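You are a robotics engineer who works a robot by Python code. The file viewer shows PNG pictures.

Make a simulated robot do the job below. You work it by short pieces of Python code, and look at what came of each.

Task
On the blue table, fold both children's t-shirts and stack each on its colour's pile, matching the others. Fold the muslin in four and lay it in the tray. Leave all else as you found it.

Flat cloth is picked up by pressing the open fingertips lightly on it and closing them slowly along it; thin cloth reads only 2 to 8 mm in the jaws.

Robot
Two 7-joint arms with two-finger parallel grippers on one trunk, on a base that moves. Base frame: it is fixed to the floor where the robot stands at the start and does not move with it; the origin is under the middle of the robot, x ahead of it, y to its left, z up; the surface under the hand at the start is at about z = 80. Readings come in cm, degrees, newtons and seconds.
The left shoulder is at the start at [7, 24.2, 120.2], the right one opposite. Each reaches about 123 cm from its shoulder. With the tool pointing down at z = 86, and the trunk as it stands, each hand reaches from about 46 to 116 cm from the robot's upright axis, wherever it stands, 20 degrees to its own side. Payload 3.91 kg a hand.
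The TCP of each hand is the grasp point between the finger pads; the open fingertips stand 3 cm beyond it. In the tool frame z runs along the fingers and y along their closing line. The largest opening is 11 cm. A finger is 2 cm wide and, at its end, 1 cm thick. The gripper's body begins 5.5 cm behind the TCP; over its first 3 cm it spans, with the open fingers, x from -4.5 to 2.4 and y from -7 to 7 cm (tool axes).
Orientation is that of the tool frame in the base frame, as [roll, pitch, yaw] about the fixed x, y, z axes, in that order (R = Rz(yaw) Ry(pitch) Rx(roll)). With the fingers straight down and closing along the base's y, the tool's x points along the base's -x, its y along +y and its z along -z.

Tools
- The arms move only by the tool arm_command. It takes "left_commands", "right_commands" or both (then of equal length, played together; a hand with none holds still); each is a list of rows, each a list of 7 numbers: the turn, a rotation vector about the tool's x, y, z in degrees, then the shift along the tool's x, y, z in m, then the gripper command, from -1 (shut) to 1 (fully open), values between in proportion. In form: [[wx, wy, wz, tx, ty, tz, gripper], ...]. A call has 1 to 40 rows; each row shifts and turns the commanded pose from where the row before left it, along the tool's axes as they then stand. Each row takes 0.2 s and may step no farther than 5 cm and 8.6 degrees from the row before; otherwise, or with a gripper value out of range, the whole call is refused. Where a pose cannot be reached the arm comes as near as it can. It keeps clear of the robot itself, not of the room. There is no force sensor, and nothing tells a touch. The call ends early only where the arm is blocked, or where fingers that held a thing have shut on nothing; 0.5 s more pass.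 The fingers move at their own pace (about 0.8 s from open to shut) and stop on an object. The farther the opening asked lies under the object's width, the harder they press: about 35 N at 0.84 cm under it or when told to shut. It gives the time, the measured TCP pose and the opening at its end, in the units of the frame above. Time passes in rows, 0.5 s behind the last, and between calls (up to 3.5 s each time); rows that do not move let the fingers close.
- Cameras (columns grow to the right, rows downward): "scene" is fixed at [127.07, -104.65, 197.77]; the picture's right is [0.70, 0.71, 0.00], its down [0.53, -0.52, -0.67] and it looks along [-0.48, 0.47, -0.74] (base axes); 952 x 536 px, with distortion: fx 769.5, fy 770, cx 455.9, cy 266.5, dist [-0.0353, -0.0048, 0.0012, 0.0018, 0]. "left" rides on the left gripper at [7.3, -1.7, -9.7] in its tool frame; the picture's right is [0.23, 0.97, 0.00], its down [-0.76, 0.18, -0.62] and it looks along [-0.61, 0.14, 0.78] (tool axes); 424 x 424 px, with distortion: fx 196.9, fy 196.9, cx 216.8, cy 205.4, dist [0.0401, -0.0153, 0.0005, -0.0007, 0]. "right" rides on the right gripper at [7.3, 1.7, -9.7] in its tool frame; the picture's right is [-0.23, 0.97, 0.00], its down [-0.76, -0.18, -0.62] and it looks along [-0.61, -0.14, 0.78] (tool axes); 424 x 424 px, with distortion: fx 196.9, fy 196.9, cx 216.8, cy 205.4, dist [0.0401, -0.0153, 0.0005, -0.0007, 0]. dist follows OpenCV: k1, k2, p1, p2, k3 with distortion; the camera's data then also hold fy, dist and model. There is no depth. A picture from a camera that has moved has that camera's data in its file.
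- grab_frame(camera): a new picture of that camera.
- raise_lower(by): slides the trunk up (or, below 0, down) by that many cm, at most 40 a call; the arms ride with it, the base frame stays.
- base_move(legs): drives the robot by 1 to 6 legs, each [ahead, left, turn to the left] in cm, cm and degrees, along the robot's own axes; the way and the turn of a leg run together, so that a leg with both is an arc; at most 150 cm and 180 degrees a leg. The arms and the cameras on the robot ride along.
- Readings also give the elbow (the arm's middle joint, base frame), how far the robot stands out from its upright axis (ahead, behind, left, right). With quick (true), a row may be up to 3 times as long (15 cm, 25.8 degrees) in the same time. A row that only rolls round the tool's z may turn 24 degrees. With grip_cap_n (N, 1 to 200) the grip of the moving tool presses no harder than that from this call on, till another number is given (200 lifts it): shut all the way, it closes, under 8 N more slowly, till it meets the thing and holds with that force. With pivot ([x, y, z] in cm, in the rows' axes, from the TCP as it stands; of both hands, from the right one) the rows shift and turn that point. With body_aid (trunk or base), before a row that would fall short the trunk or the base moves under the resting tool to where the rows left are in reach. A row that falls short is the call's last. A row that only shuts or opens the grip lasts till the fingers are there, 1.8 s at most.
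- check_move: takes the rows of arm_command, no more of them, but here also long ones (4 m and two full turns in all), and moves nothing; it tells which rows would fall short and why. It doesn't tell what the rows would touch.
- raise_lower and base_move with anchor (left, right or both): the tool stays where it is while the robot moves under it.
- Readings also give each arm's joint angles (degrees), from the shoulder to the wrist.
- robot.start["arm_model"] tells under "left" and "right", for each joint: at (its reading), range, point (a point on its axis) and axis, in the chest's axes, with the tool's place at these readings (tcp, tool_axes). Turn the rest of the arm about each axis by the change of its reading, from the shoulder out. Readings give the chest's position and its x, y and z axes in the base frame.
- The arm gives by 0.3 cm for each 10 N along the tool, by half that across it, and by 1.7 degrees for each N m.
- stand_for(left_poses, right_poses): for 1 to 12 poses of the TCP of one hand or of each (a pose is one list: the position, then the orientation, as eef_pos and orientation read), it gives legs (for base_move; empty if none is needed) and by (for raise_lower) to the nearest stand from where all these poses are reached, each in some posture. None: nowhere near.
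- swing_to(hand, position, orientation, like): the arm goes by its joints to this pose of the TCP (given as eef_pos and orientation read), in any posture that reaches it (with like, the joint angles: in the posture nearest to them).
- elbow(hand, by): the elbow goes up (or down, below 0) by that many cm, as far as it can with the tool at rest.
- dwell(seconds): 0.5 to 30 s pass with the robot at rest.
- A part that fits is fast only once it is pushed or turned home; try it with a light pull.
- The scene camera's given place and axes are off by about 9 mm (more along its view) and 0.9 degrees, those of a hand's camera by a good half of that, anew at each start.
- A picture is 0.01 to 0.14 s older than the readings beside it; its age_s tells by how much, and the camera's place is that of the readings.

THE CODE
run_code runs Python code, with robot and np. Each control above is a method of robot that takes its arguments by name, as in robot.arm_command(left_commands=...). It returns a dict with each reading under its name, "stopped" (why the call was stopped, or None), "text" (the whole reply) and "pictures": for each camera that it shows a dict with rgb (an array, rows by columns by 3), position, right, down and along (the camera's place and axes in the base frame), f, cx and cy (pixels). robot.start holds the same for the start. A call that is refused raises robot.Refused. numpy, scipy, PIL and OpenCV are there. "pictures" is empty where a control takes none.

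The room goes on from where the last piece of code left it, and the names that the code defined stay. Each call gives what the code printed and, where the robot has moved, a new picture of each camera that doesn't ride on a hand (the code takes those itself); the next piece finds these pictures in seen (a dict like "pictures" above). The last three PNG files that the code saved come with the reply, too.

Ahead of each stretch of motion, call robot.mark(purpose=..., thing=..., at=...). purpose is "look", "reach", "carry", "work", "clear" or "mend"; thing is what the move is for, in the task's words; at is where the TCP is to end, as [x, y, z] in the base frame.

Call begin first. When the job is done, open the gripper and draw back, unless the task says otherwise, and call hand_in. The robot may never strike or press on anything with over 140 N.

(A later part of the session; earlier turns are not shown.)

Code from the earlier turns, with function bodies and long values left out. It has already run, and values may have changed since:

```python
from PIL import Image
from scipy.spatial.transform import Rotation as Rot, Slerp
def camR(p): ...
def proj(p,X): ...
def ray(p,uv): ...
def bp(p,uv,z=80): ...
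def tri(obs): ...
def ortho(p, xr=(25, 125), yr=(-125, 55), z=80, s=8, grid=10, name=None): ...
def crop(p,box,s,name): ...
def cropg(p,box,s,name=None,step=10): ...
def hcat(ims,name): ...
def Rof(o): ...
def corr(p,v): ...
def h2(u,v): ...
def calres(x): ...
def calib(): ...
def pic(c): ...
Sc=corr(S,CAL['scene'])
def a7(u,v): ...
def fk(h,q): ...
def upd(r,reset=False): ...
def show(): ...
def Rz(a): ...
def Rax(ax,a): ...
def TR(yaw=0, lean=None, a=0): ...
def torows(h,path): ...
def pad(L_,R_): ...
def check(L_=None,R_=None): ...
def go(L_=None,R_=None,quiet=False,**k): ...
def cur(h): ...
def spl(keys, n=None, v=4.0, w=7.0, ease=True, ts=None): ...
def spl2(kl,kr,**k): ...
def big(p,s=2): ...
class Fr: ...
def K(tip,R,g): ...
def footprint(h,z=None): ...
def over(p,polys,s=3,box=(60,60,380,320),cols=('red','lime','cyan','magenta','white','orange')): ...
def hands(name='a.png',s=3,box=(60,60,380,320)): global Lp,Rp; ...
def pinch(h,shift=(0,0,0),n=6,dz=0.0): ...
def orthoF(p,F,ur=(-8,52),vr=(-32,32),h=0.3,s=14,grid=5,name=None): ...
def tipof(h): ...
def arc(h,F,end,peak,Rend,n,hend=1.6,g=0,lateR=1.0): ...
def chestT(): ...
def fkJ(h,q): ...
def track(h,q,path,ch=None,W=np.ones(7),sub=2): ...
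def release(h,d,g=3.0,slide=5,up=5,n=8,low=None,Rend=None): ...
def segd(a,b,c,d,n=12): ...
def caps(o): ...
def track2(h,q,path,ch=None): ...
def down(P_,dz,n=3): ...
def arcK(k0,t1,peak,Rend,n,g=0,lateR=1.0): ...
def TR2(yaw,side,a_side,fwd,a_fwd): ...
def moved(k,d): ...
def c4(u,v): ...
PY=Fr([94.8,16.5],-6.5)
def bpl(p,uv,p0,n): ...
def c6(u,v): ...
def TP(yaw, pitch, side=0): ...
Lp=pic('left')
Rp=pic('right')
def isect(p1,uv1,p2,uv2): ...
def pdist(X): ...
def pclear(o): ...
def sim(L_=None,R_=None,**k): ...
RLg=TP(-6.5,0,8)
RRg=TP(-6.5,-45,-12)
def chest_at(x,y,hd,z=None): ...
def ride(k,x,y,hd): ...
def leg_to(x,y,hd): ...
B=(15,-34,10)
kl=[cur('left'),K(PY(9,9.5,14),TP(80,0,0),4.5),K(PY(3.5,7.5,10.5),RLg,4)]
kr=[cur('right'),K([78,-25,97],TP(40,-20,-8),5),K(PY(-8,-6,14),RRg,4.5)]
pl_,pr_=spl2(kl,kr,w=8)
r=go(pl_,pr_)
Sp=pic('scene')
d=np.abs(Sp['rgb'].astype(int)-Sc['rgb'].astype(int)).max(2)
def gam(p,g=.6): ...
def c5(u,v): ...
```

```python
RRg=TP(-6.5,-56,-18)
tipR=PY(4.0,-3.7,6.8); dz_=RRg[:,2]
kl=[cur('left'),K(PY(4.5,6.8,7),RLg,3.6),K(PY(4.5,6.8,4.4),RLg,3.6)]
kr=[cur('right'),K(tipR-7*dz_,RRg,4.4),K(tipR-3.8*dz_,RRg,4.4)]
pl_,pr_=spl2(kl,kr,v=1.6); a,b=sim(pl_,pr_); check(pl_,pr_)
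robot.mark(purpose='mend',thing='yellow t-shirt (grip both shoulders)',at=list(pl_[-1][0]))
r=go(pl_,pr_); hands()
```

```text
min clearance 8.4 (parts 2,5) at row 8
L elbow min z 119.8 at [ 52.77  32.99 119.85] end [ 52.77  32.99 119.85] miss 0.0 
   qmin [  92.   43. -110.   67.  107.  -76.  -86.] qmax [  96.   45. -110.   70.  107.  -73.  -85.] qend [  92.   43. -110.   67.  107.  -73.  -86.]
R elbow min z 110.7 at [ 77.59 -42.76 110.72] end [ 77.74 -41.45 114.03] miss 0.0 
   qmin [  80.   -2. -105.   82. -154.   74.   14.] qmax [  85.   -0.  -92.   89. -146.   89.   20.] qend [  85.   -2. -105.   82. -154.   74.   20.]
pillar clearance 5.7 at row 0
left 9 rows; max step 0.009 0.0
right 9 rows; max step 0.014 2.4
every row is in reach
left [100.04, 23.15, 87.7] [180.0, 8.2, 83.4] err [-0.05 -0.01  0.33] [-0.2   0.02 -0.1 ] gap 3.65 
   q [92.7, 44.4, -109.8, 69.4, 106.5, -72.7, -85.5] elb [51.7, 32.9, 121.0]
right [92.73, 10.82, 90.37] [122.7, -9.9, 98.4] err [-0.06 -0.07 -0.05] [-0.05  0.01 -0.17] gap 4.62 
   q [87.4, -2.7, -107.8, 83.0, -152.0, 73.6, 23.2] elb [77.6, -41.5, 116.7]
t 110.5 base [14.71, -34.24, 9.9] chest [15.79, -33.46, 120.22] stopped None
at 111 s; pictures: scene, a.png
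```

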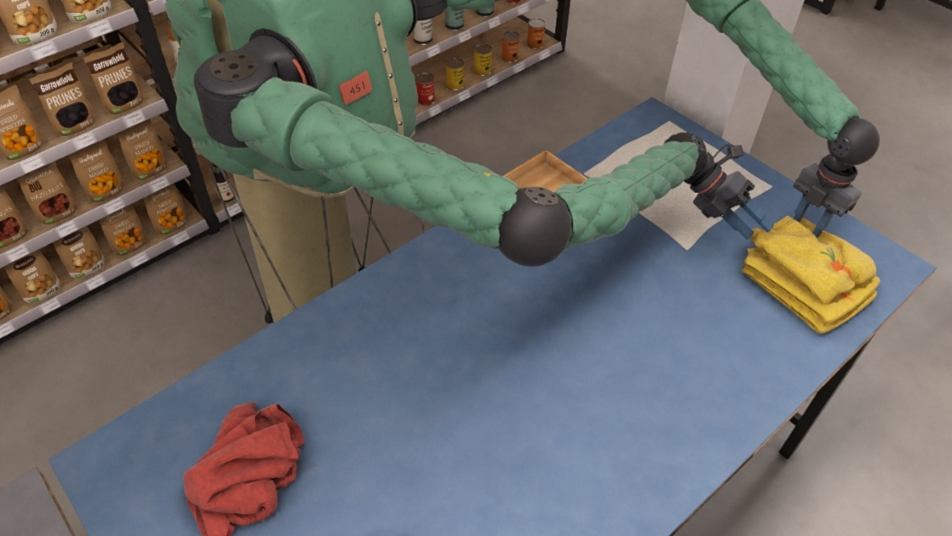

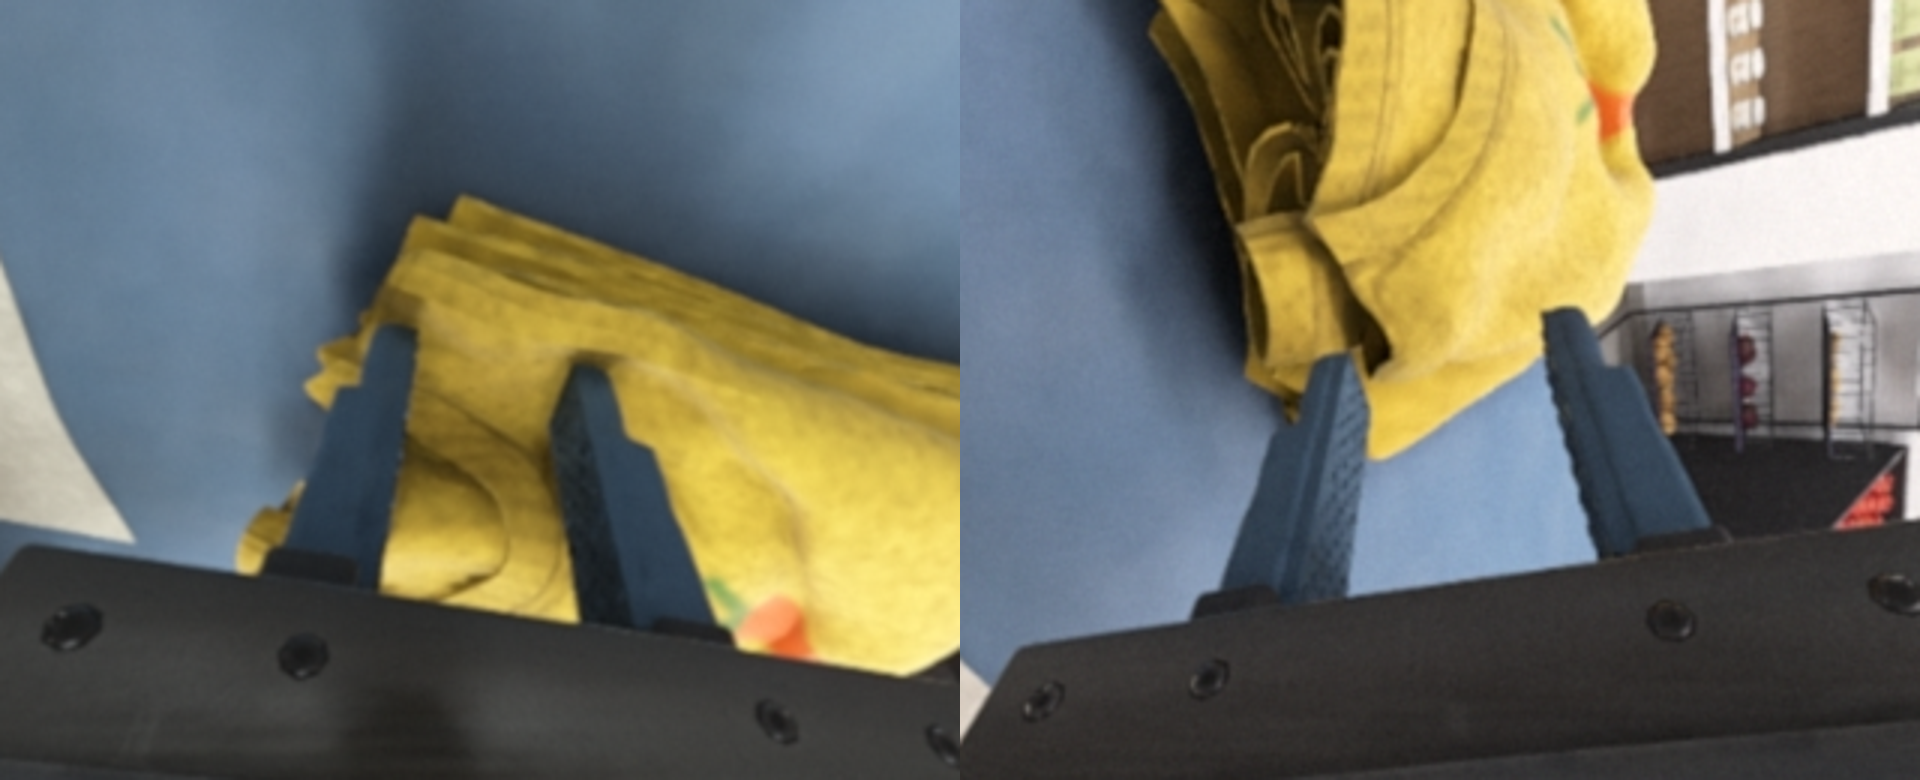

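```python
pr_=spl([cur('right'),K(PY(2.2,-3.8,8.0),RRg,4.4),K(PY(3.7,-3.3,7.8),RRg,4.4)],v=1.0)
r=go(None,pr_); Rpa=pic('right')
r=go(pinch('left',1.2*PY.u,n=5),pinch('right',(0,0,0),n=5,dz=-.6)); hands()
hcat([over(Rpa,[]),over(Rp,[])],'b.png')
```

```text
left [100.05, 23.15, 87.7] [180.0, 8.2, 83.4] err [-0.04 -0.01  0.33] [-0.2   0.02 -0.1 ] gap 3.65 
   q [92.7, 44.4, -109.8, 69.4, 106.5, -72.7, -85.5] elb [51.7, 32.9, 121.0]
right [95.62, 12.1, 89.29] [122.7, -9.9, 98.4] err [-0.03 -0.05 -0.11] [-0.05  0.01 -0.17] gap 4.62 
   q [86.3, -4.2, -107.9, 77.4, -151.9, 70.1, 21.4] elb [77.1, -40.2, 115.7]
t 112.0 base [14.71, -34.24, 9.9] chest [15.79, -33.44, 120.22] stopped None
left [101.14, 23.11, 87.69] [-179.8, 8.0, 83.6] err [-0.14  0.08  0.32] [0.02 0.2  0.07] gap 0.57 
   q [92.3, 43.0, -109.4, 67.2, 106.5, -73.3, -86.0] elb [52.6, 32.0, 120.7]
right [95.61, 12.13, 88.79] [122.9, -9.7, 98.4] err [-0.04 -0.02 -0.01] [-0.28  0.18 -0.14] gap 0.36 
   q [86.0, -4.3, -108.0, 77.0, -151.9, 70.0, 21.2] elb [77.1, -40.1, 115.4]
t 114.2 base [14.71, -34.24, 9.9] chest [15.78, -33.44, 120.22] stopped None
at 114 s; pictures: scene, a.png, b.png
```

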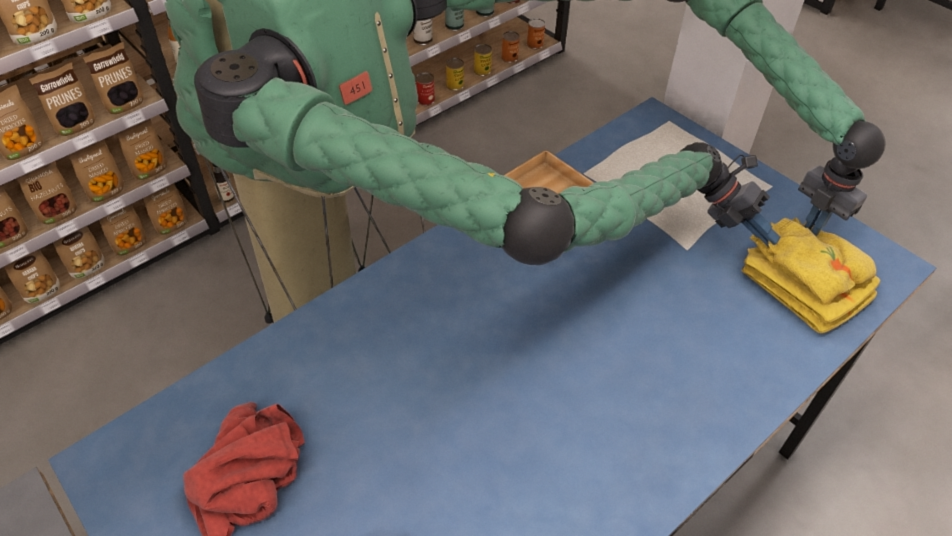

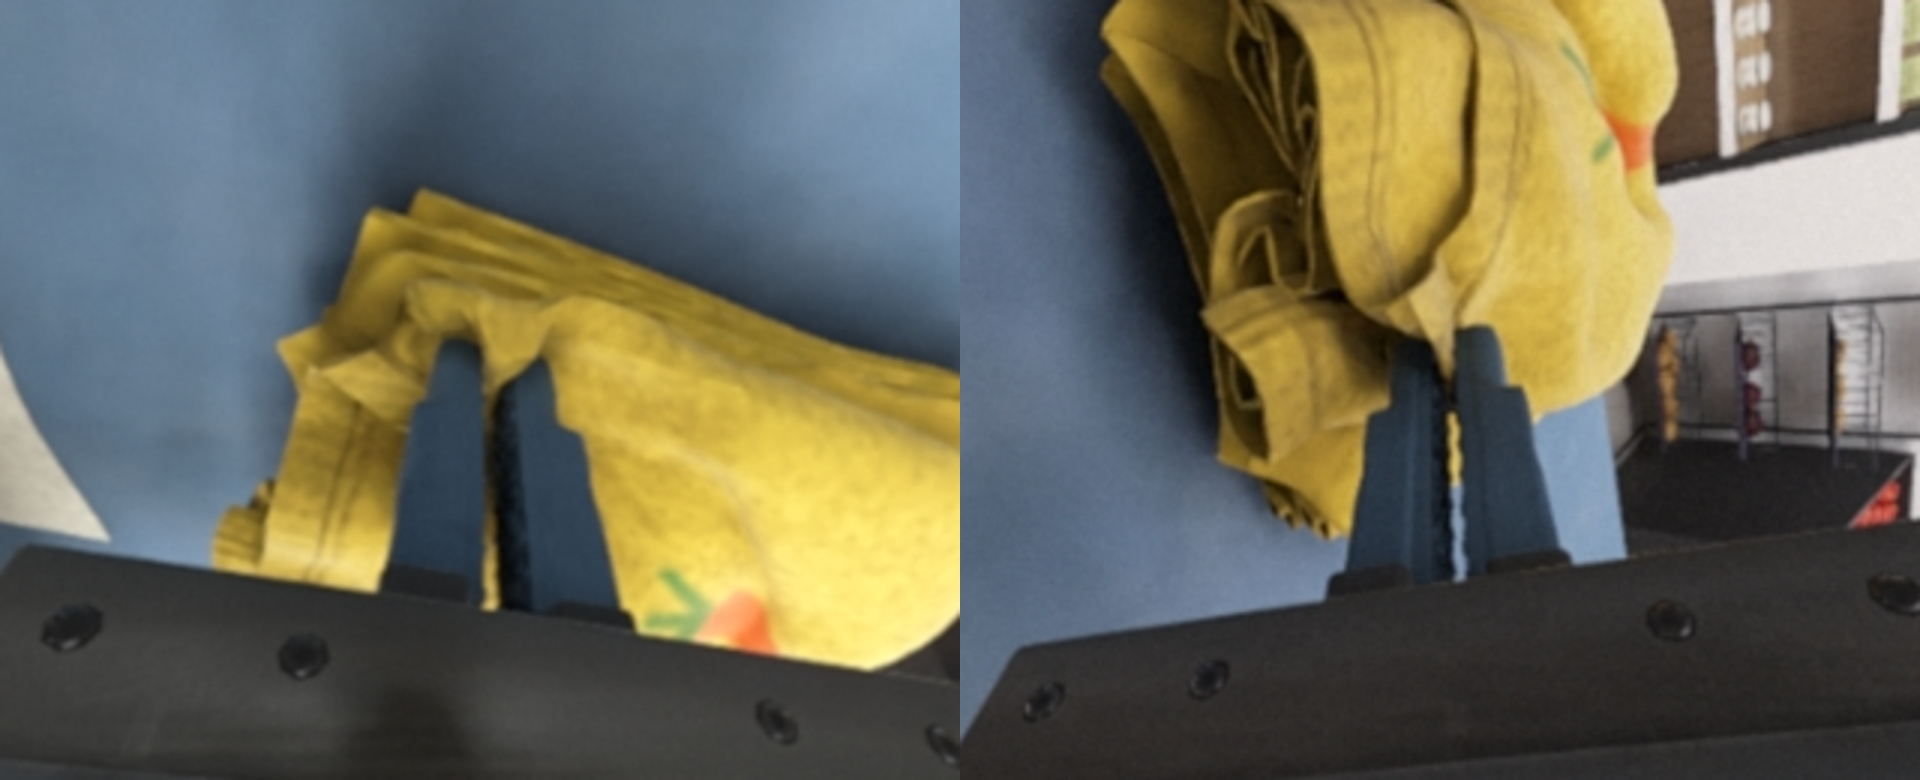

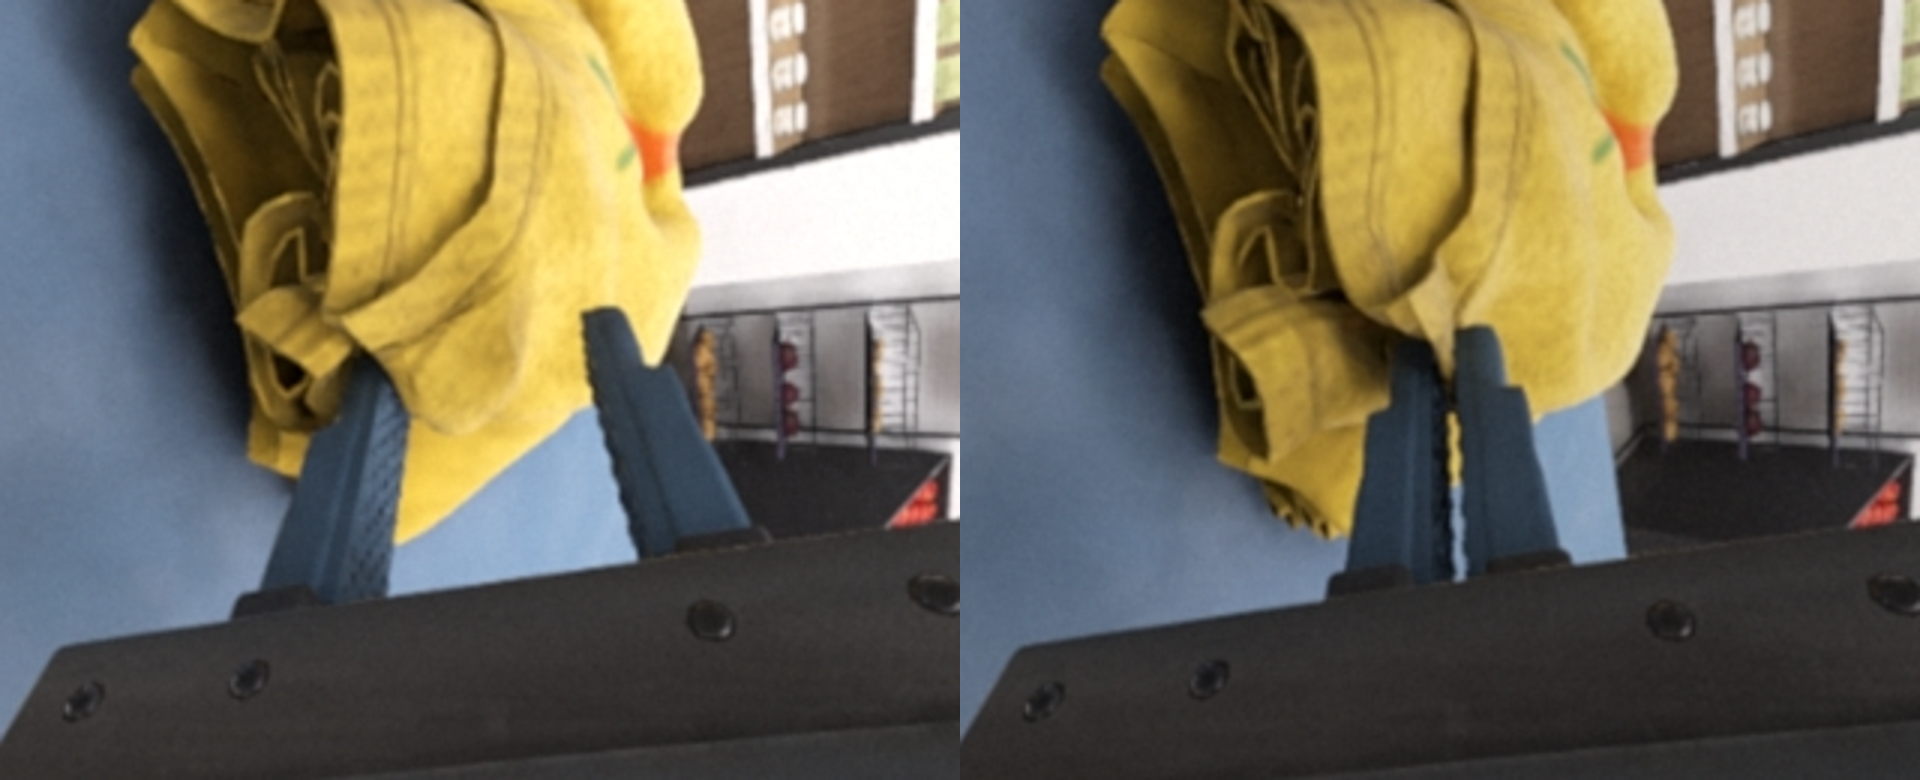

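```python
def pair(c,yaw,sep,pitch,sl=9,sr=15,g=0,dz=0):
    v=Rz(yaw)[:,1]; c=np.array(c,float)
    return K(c+v*sep/2+[0,0,dz/2],TP(yaw,pitch,sl),g),K(c-v*sep/2-[0,0,dz/2],TP(yaw,pitch,-sr),g)
def pairs(lst,**k):
    kl=[cur('left')]+[x[0] for x in lst]; kr=[cur('right')]+[x[1] for x in lst]
    d=[max(max(np.linalg.norm(a[i+1][0]-a[i][0])/k.get('v',4.),np.degrees(Rot.from_matrix(a[i][1].T@a[i+1][1]).magnitude())/k.get('w',7.),.3) for a in(kl,kr)) for i in range(len(lst))]
    ts=np.r_[0,np.cumsum(d)]; n=k.get('n') or int(np.ceil(ts[-1]*1.22+.5))
    return spl(kl,n=n,ts=ts),spl(kr,n=n,ts=ts)
print(PY.inv(tipof('left')),PY.inv(tipof('right')))
lst=[pair(PY(7,1,16),-6.5,13,-28),pair(PY(9,-2,30),-5,14,-35),pair([98,-8,123],-4.5,14.2,-45),pair([84,-36,127],-4.5,14.2,-45)]
pl_,pr_=pairs(lst); a,b=sim(pl_,pr_); check(pl_,pr_)
```

```text
[5.7 6.8] [ 3.7 -3.3]
min clearance 2.8 (parts 2,4) at row 5
L elbow min z 119.6 at [ 53.53  32.2  119.61] end [ 54.2   23.32 144.36] miss 0.0 
   qmin [  91.   31. -109.   65.   75.  -73.  -87.] qmax [121.  54. -97. 119. 107. -52. -11.] qend [121.  31. -97. 119.  75. -65. -11.]
R elbow min z 115.0 at [ 77.11 -39.4  115.04] end [ 60.23 -96.04 132.24] miss 0.0 
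   qmin [  86.   -4. -108.   70. -151.   66.   -7.] qmax [ 112.   61.  -85.  133. -108.   81.   21.] qend [ 112.   61.  -85.  133. -108.   81.   -7.]
pillar clearance 3.0 at row 6
left 28 rows; max step 0.044 6.7
right 28 rows; max step 0.043 6.7
every row is in reach
at 114 s; pictures: scene
```

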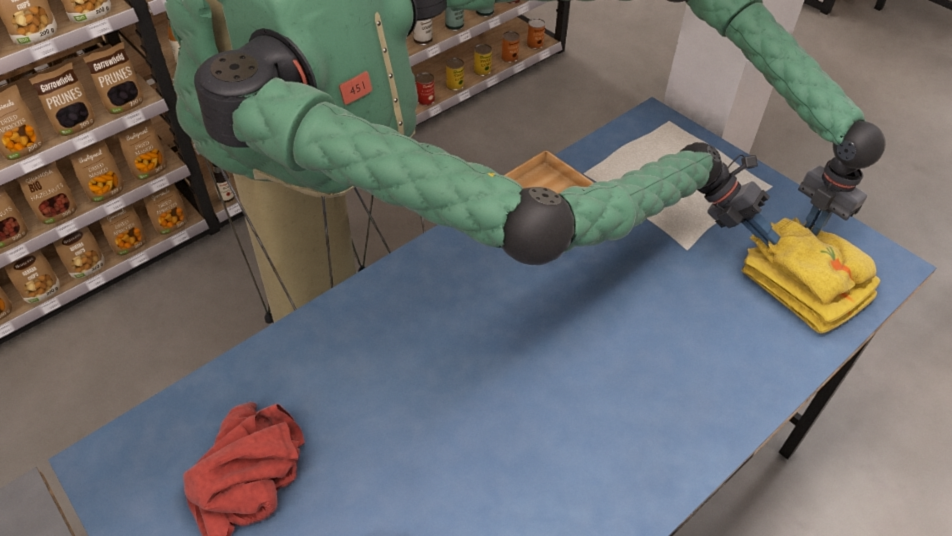

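```python
lst=[pair(PY(10,0,15),-6.5,13,-18),pair(PY(12,-9,30),-5,14,-22),pair([100,-12,125],-4.5,14.2,-35)]
pl_,pr_=pairs(lst); a,b=sim(pl_,pr_); check(pl_,pr_)
if min(pclear(x) for x in a)>5:
    robot.mark(purpose='mend',thing='yellow t-shirt (lift it off the pile by the shoulders)',at=list(pl_[-1][0]))
    r=go(pl_,pr_); hands(box=(0,0,424,320),s=2)
    Sp=pic('scene'); crop(Sp,(660,60,940,380),4,'c.png')
```

```text
min clearance 2.5 (parts 2,4) at row 5
L elbow min z 119.6 at [ 53.71  32.04 119.57] end [ 50.07  31.27 137.77] miss 0.0 
   qmin [  91.   41. -109.   65.   94.  -73.  -87.] qmax [ 116.   46. -101.   96.  107.  -62.  -50.] qend [ 116.   41. -101.   96.   94.  -62.  -50.]
R elbow min z 115.0 at [ 77.1  -39.38 114.99] end [ 75.86 -71.84 133.64] miss 0.0 
   qmin [  85.   -4. -108.   63. -151.   64.  -12.] qmax [ 105.   31.  -86.  100. -104.   80.   20.] qend [ 105.   31.  -86.  100. -107.   80.   -9.]
pillar clearance 5.2 at row 7
left 20 rows; max step 0.043 3.2
right 20 rows; max step 0.044 6.8
every row is in reach
left [98.83, -4.33, 127.56] [145.0, 7.6, 80.4] err [-0.07 -0.01  0.13] [-0.18  0.37  0.05] gap 0.29 
   q [116.7, 42.8, -101.0, 97.8, 94.3, -61.9, -50.0] elb [48.8, 31.1, 138.5]
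right [97.67, -19.72, 127.33] [144.2, -12.4, 94.1] err [-0.06  0.   -0.04] [ 0.15  0.15 -0.11] gap 0.36 
   q [105.3, 30.2, -84.4, 101.3, -107.9, 81.8, -7.6] elb [76.0, -72.4, 133.4]
t 118.6 base [14.71, -34.24, 9.9] chest [15.85, -33.84, 120.15] stopped None
at 121 s; pictures: scene, a.png, c.png
```

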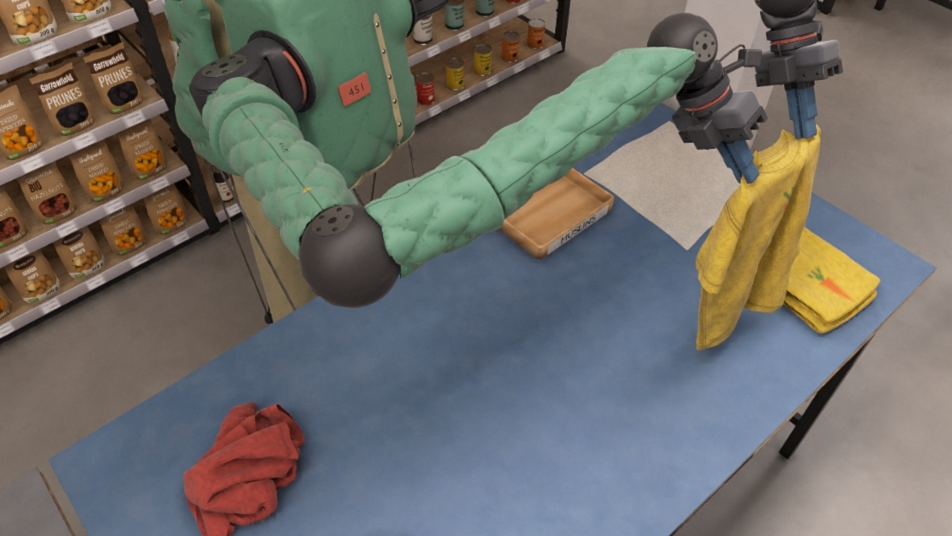

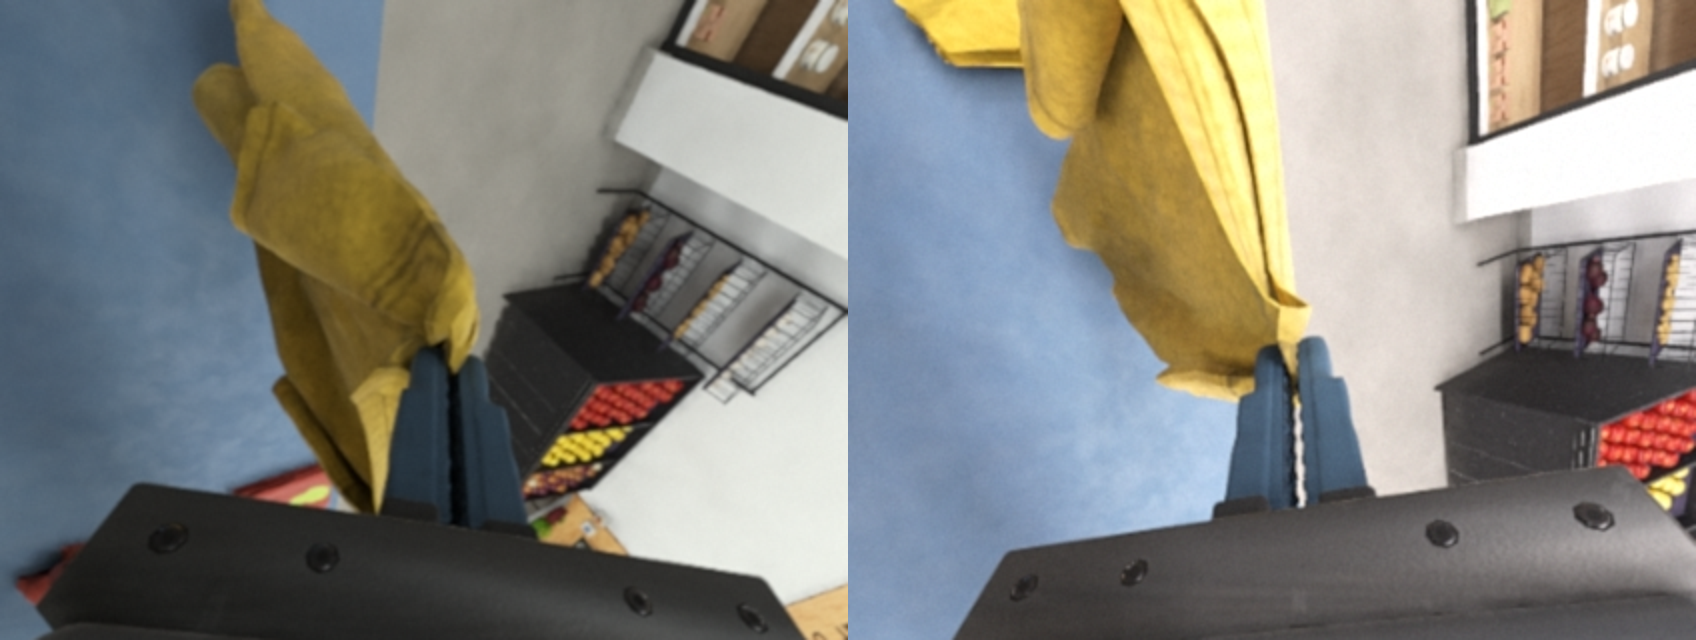

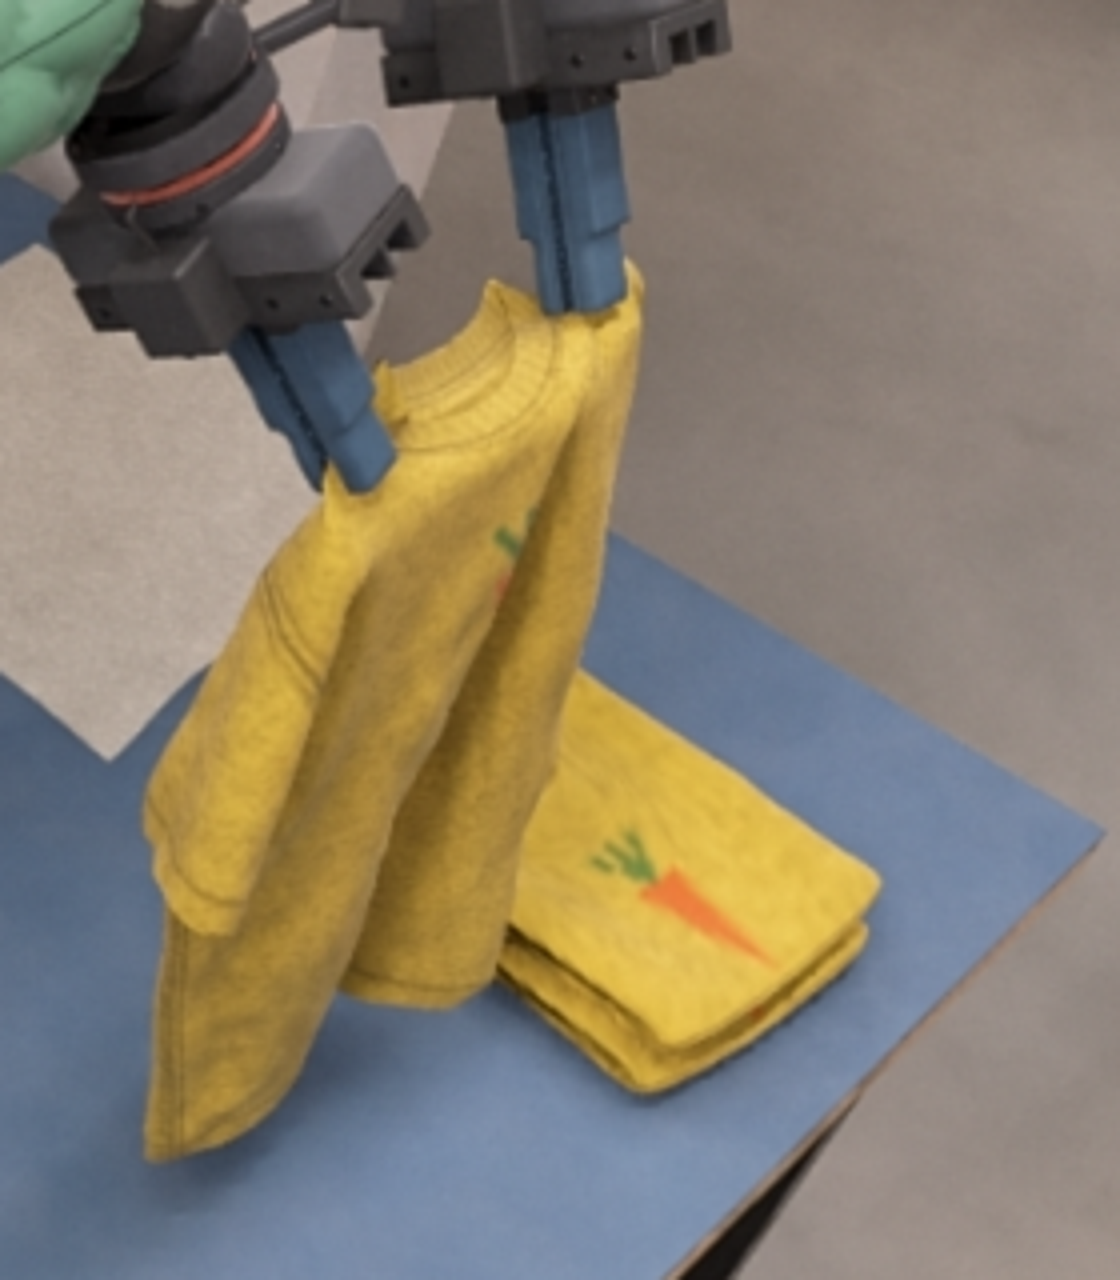

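```python
lst=[pair([78,-34,126],-4.5,14.2,-20),pair([61,-39,124],-4.5,14.2,-3),pair([64,-39.3,118],-4.5,14.2,0),pair([78,-40.4,105],-4.5,14.2,5),pair([95,-41.7,91],-4.5,14.2,12),pair([107,-42.6,82.2],-4.5,14.2,22)]
pl_,pr_=pairs(lst); a,b=sim(pl_,pr_); check(pl_,pr_)
```

```text
min clearance 4.0 (parts 2,4) at row 4
L elbow min z 113.0 at [ 70.88 -13.7  112.98] end [ 70.88 -13.7  112.98] miss 0.0 
   qmin [  83.  -12. -109.   26.   94.  -94.  -67.] qmax [127.  42. -93. 126. 122. -62. -10.] qend [  83.  -12. -109.   26.  120.  -94.  -67.]
R elbow min z 111.5 at [ 72.5  -82.41 111.49] end [ 72.5  -82.41 111.49] miss 0.0 
   qmin [  78.   31.  -90.   69. -108.   79.  -49.] qmax [110.  68. -71. 141. -61.  91.   5.] qend [ 78.  42. -90.  69. -70.  86. -49.]
pillar clearance 9.0 at row 0
left 35 rows; max step 0.051 3.9
right 35 rows; max step 0.051 3.9
every row is in reach
at 121 s; pictures: scene
```

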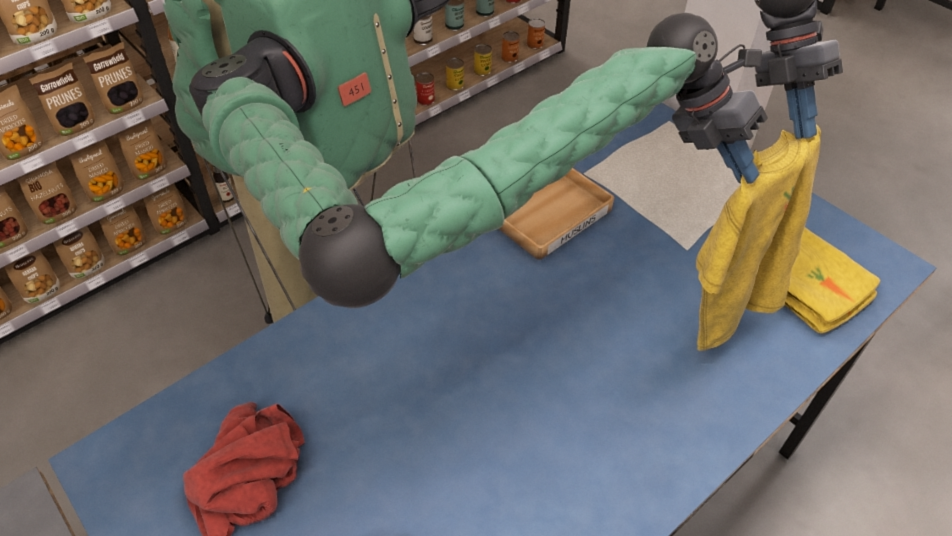

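```python
lst=[pair([78,-36,127.5],-4.5,14.2,-20),pair([59,-39.5,125],-4.5,14.2,-1),pair([62,-39.7,119],-4.5,14.2,0),pair([76,-40.6,106],-4.5,14.2,4),pair([93,-41.8,91.5],-4.5,14.2,10),pair([105.5,-42.7,82.2],-4.5,14.2,18)]
pl_,pr_=pairs(lst,v=3.7); a,b=sim(pl_,pr_); check(pl_,pr_)
robot.mark(purpose='mend',thing='yellow t-shirt (lay it out face down again)',at=list(pl_[-1][0]))
r=go(pl_,pr_); hands(box=(0,0,424,320),s=2)
Y2=Fr([108,-42.9],175.5)
Sp=pic('scene'); crop(Sp,(400,250,740,536),4,'c.png')
```

```text
min clearance 4.0 (parts 2,4) at row 3
L elbow min z 115.0 at [ 71.35  -7.76 114.97] end [ 71.35  -7.76 114.97] miss 0.0 
   qmin [  86.   -5. -109.   41.   94.  -86.  -61.] qmax [127.  42. -92. 126. 125. -62.  -9.] qend [  86.   -5. -109.   41.  118.  -86.  -61.]
R elbow min z 112.0 at [ 71.21 -84.75 112.01] end [ 71.21 -84.75 112.01] miss 0.0 
   qmin [  78.   31.  -90.   75. -108.   78.  -47.] qmax [112.  69. -70. 143. -56.  92.   6.] qend [ 78.  45. -90.  75. -72.  82. -47.]
pillar clearance 9.0 at row 0
left 39 rows; max step 0.048 3.7
right 39 rows; max step 0.048 3.7
every row is in reach
left [106.94, -35.4, 85.08] [-161.8, 8.4, 88.2] err [-0.07 -0.17  0.06] [ 0.16 -0.01 -0.1 ] gap 0.29 
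   q [87.0, -2.6, -107.4, 46.4, 116.9, -85.2, -57.9] elb [71.3, -5.7, 116.1]
right [105.85, -50.73, 84.92] [-161.5, -14.3, 81.0] err [ 0.08 -0.11 -0.04] [ 0.04 -0.1   0.21] gap 0.36 
   q [79.1, 46.3, -90.5, 77.8, -72.7, 81.6, -45.1] elb [70.8, -86.0, 112.5]
t 130.3 base [14.72, -34.24, 9.9] chest [16.13, -34.39, 119.97] stopped None
at 130 s; pictures: scene, a.png, c.png
```

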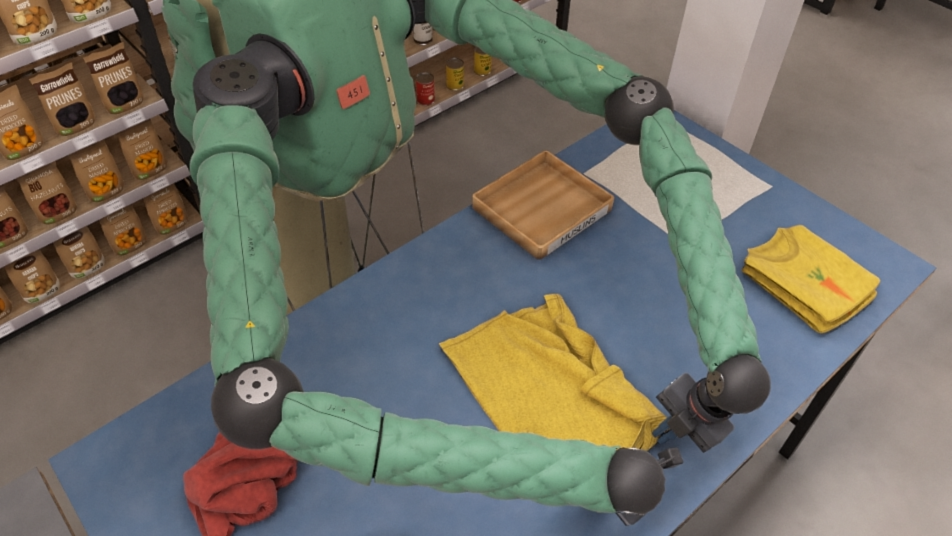

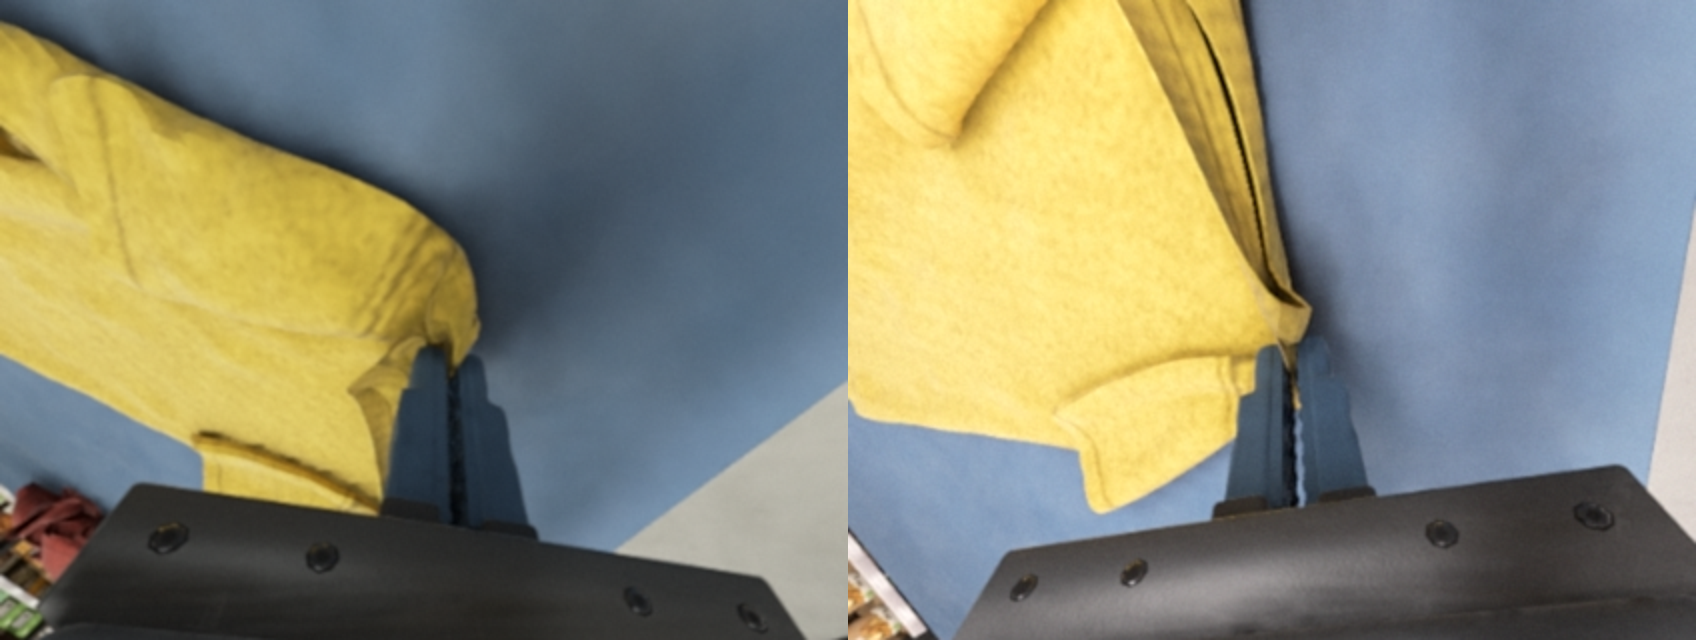

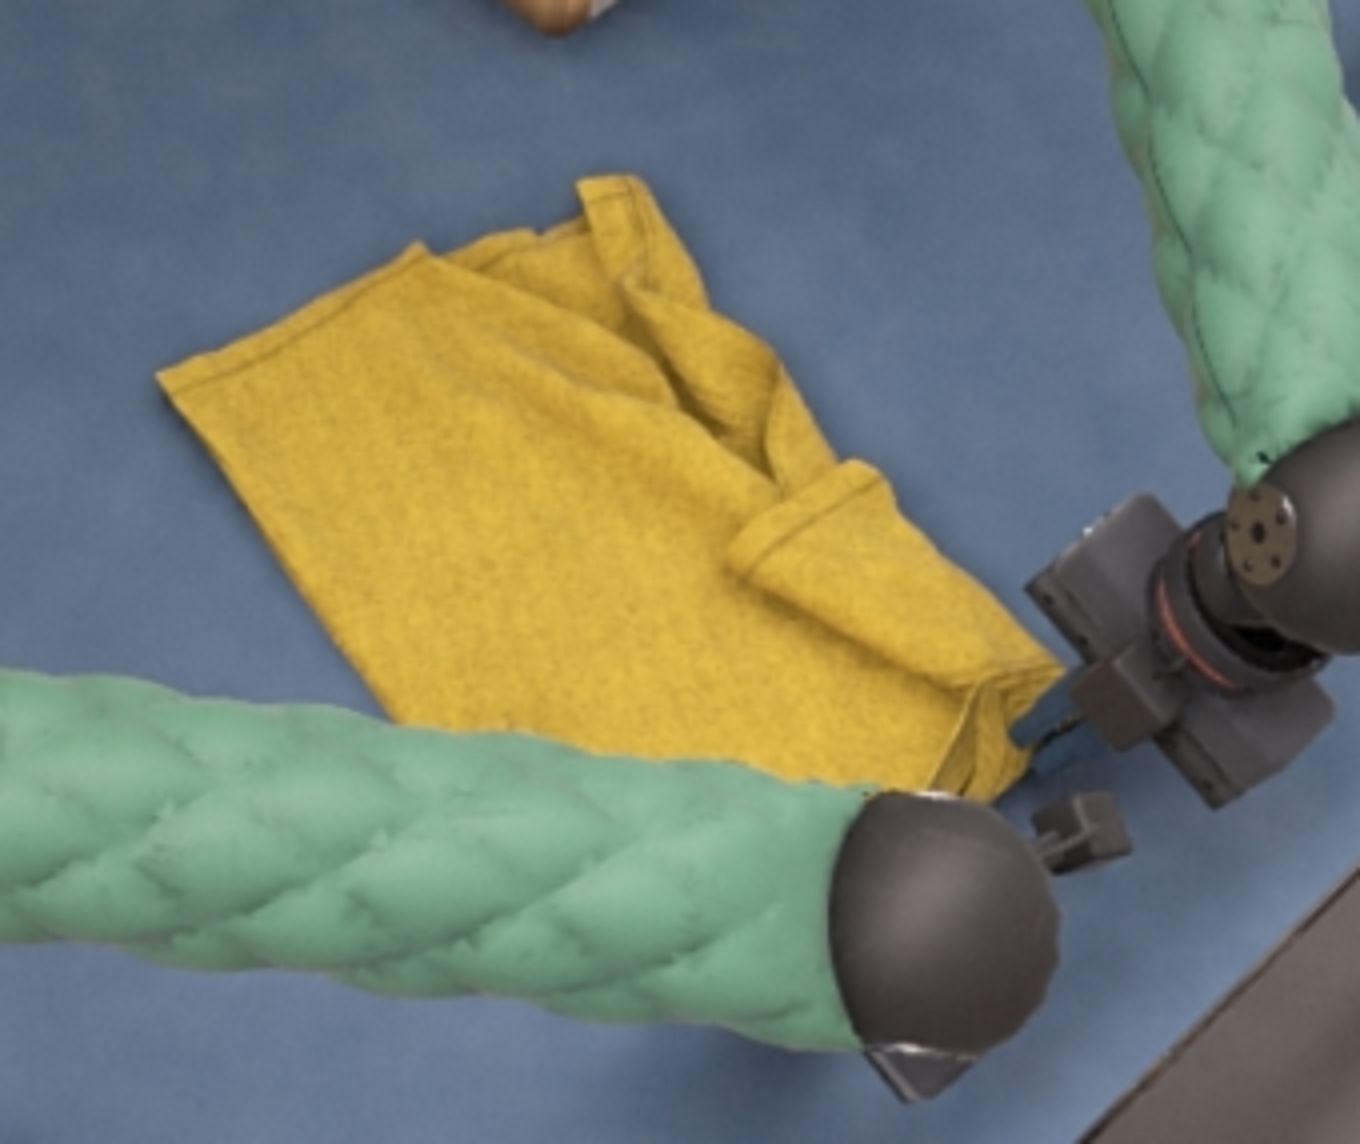

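```python
Y=Fr([65,-40],-4.5)
pl_=release('left',Y.u,g=3.0,low=2.0,slide=2.5,up=7,Rend=TP(-4.5,3,9),n=6); pr_=release('right',Y.u,g=3.0,low=2.0,slide=2.5,up=7,Rend=TP(-4.5,3,-15),n=6)
a,b=sim(pl_,pr_); check(pl_,pr_)
robot.mark(purpose='clear',thing='yellow t-shirt (let go of the shoulders)',at=list(pl_[-1][0]))
r=go(pl_,pr_); hands(box=(0,0,424,320),s=2)
Sp=pic('scene')
hcat([orthoF(p,Y,ur=(-5,50),vr=(-26,20),s=14,h=.6) for p in (Sp,Lp,Rp)],'b.png')
```

```text
min clearance 4.0 (parts 2,4) at row 3
L elbow min z 114.5 at [ 71.6   -9.34 114.55] end [ 71.57  -3.32 120.95] miss 0.0 
   qmin [  85.   -6. -108.   37.  112.  -87.  -63.] qmax [  92.   -0. -107.   52.  117.  -75.  -56.] qend [  92.   -0. -107.   52.  112.  -75.  -56.]
R elbow min z 111.8 at [ 71.34 -85.59 111.83] end [ 70.63 -87.46 115.54] miss 0.0 
   qmin [ 79.  44. -91.  73. -81.  76. -48.] qmax [ 84.  48. -90.  82. -72.  82. -44.] qend [ 84.  48. -90.  82. -81.  76. -44.]
pillar clearance 41.9 at row 8
left 9 rows; max step 0.027 3.9
right 9 rows; max step 0.027 3.9
every row is in reach
left [109.57, -35.35, 92.39] [-176.8, 9.2, 85.9] err [-0.18  0.09  0.11] [-0.2   0.18 -0.1 ] gap 2.98 
   q [93.4, 1.5, -107.6, 56.0, 111.9, -73.9, -54.1] elb [71.0, -1.8, 122.3]
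right [108.48, -50.89, 92.18] [-176.9, -15.0, 84.6] err [-0.05 -0.05 -0.04] [ 0.02 -0.01 -0.1 ] gap 2.96 
   q [83.5, 49.1, -89.2, 83.9, -82.0, 75.7, -42.2] elb [69.8, -88.1, 116.0]
t 133.3 base [14.71, -34.24, 9.9] chest [16.12, -34.37, 120.16] stopped None
at 133 s; pictures: scene, a.png, b.png
```

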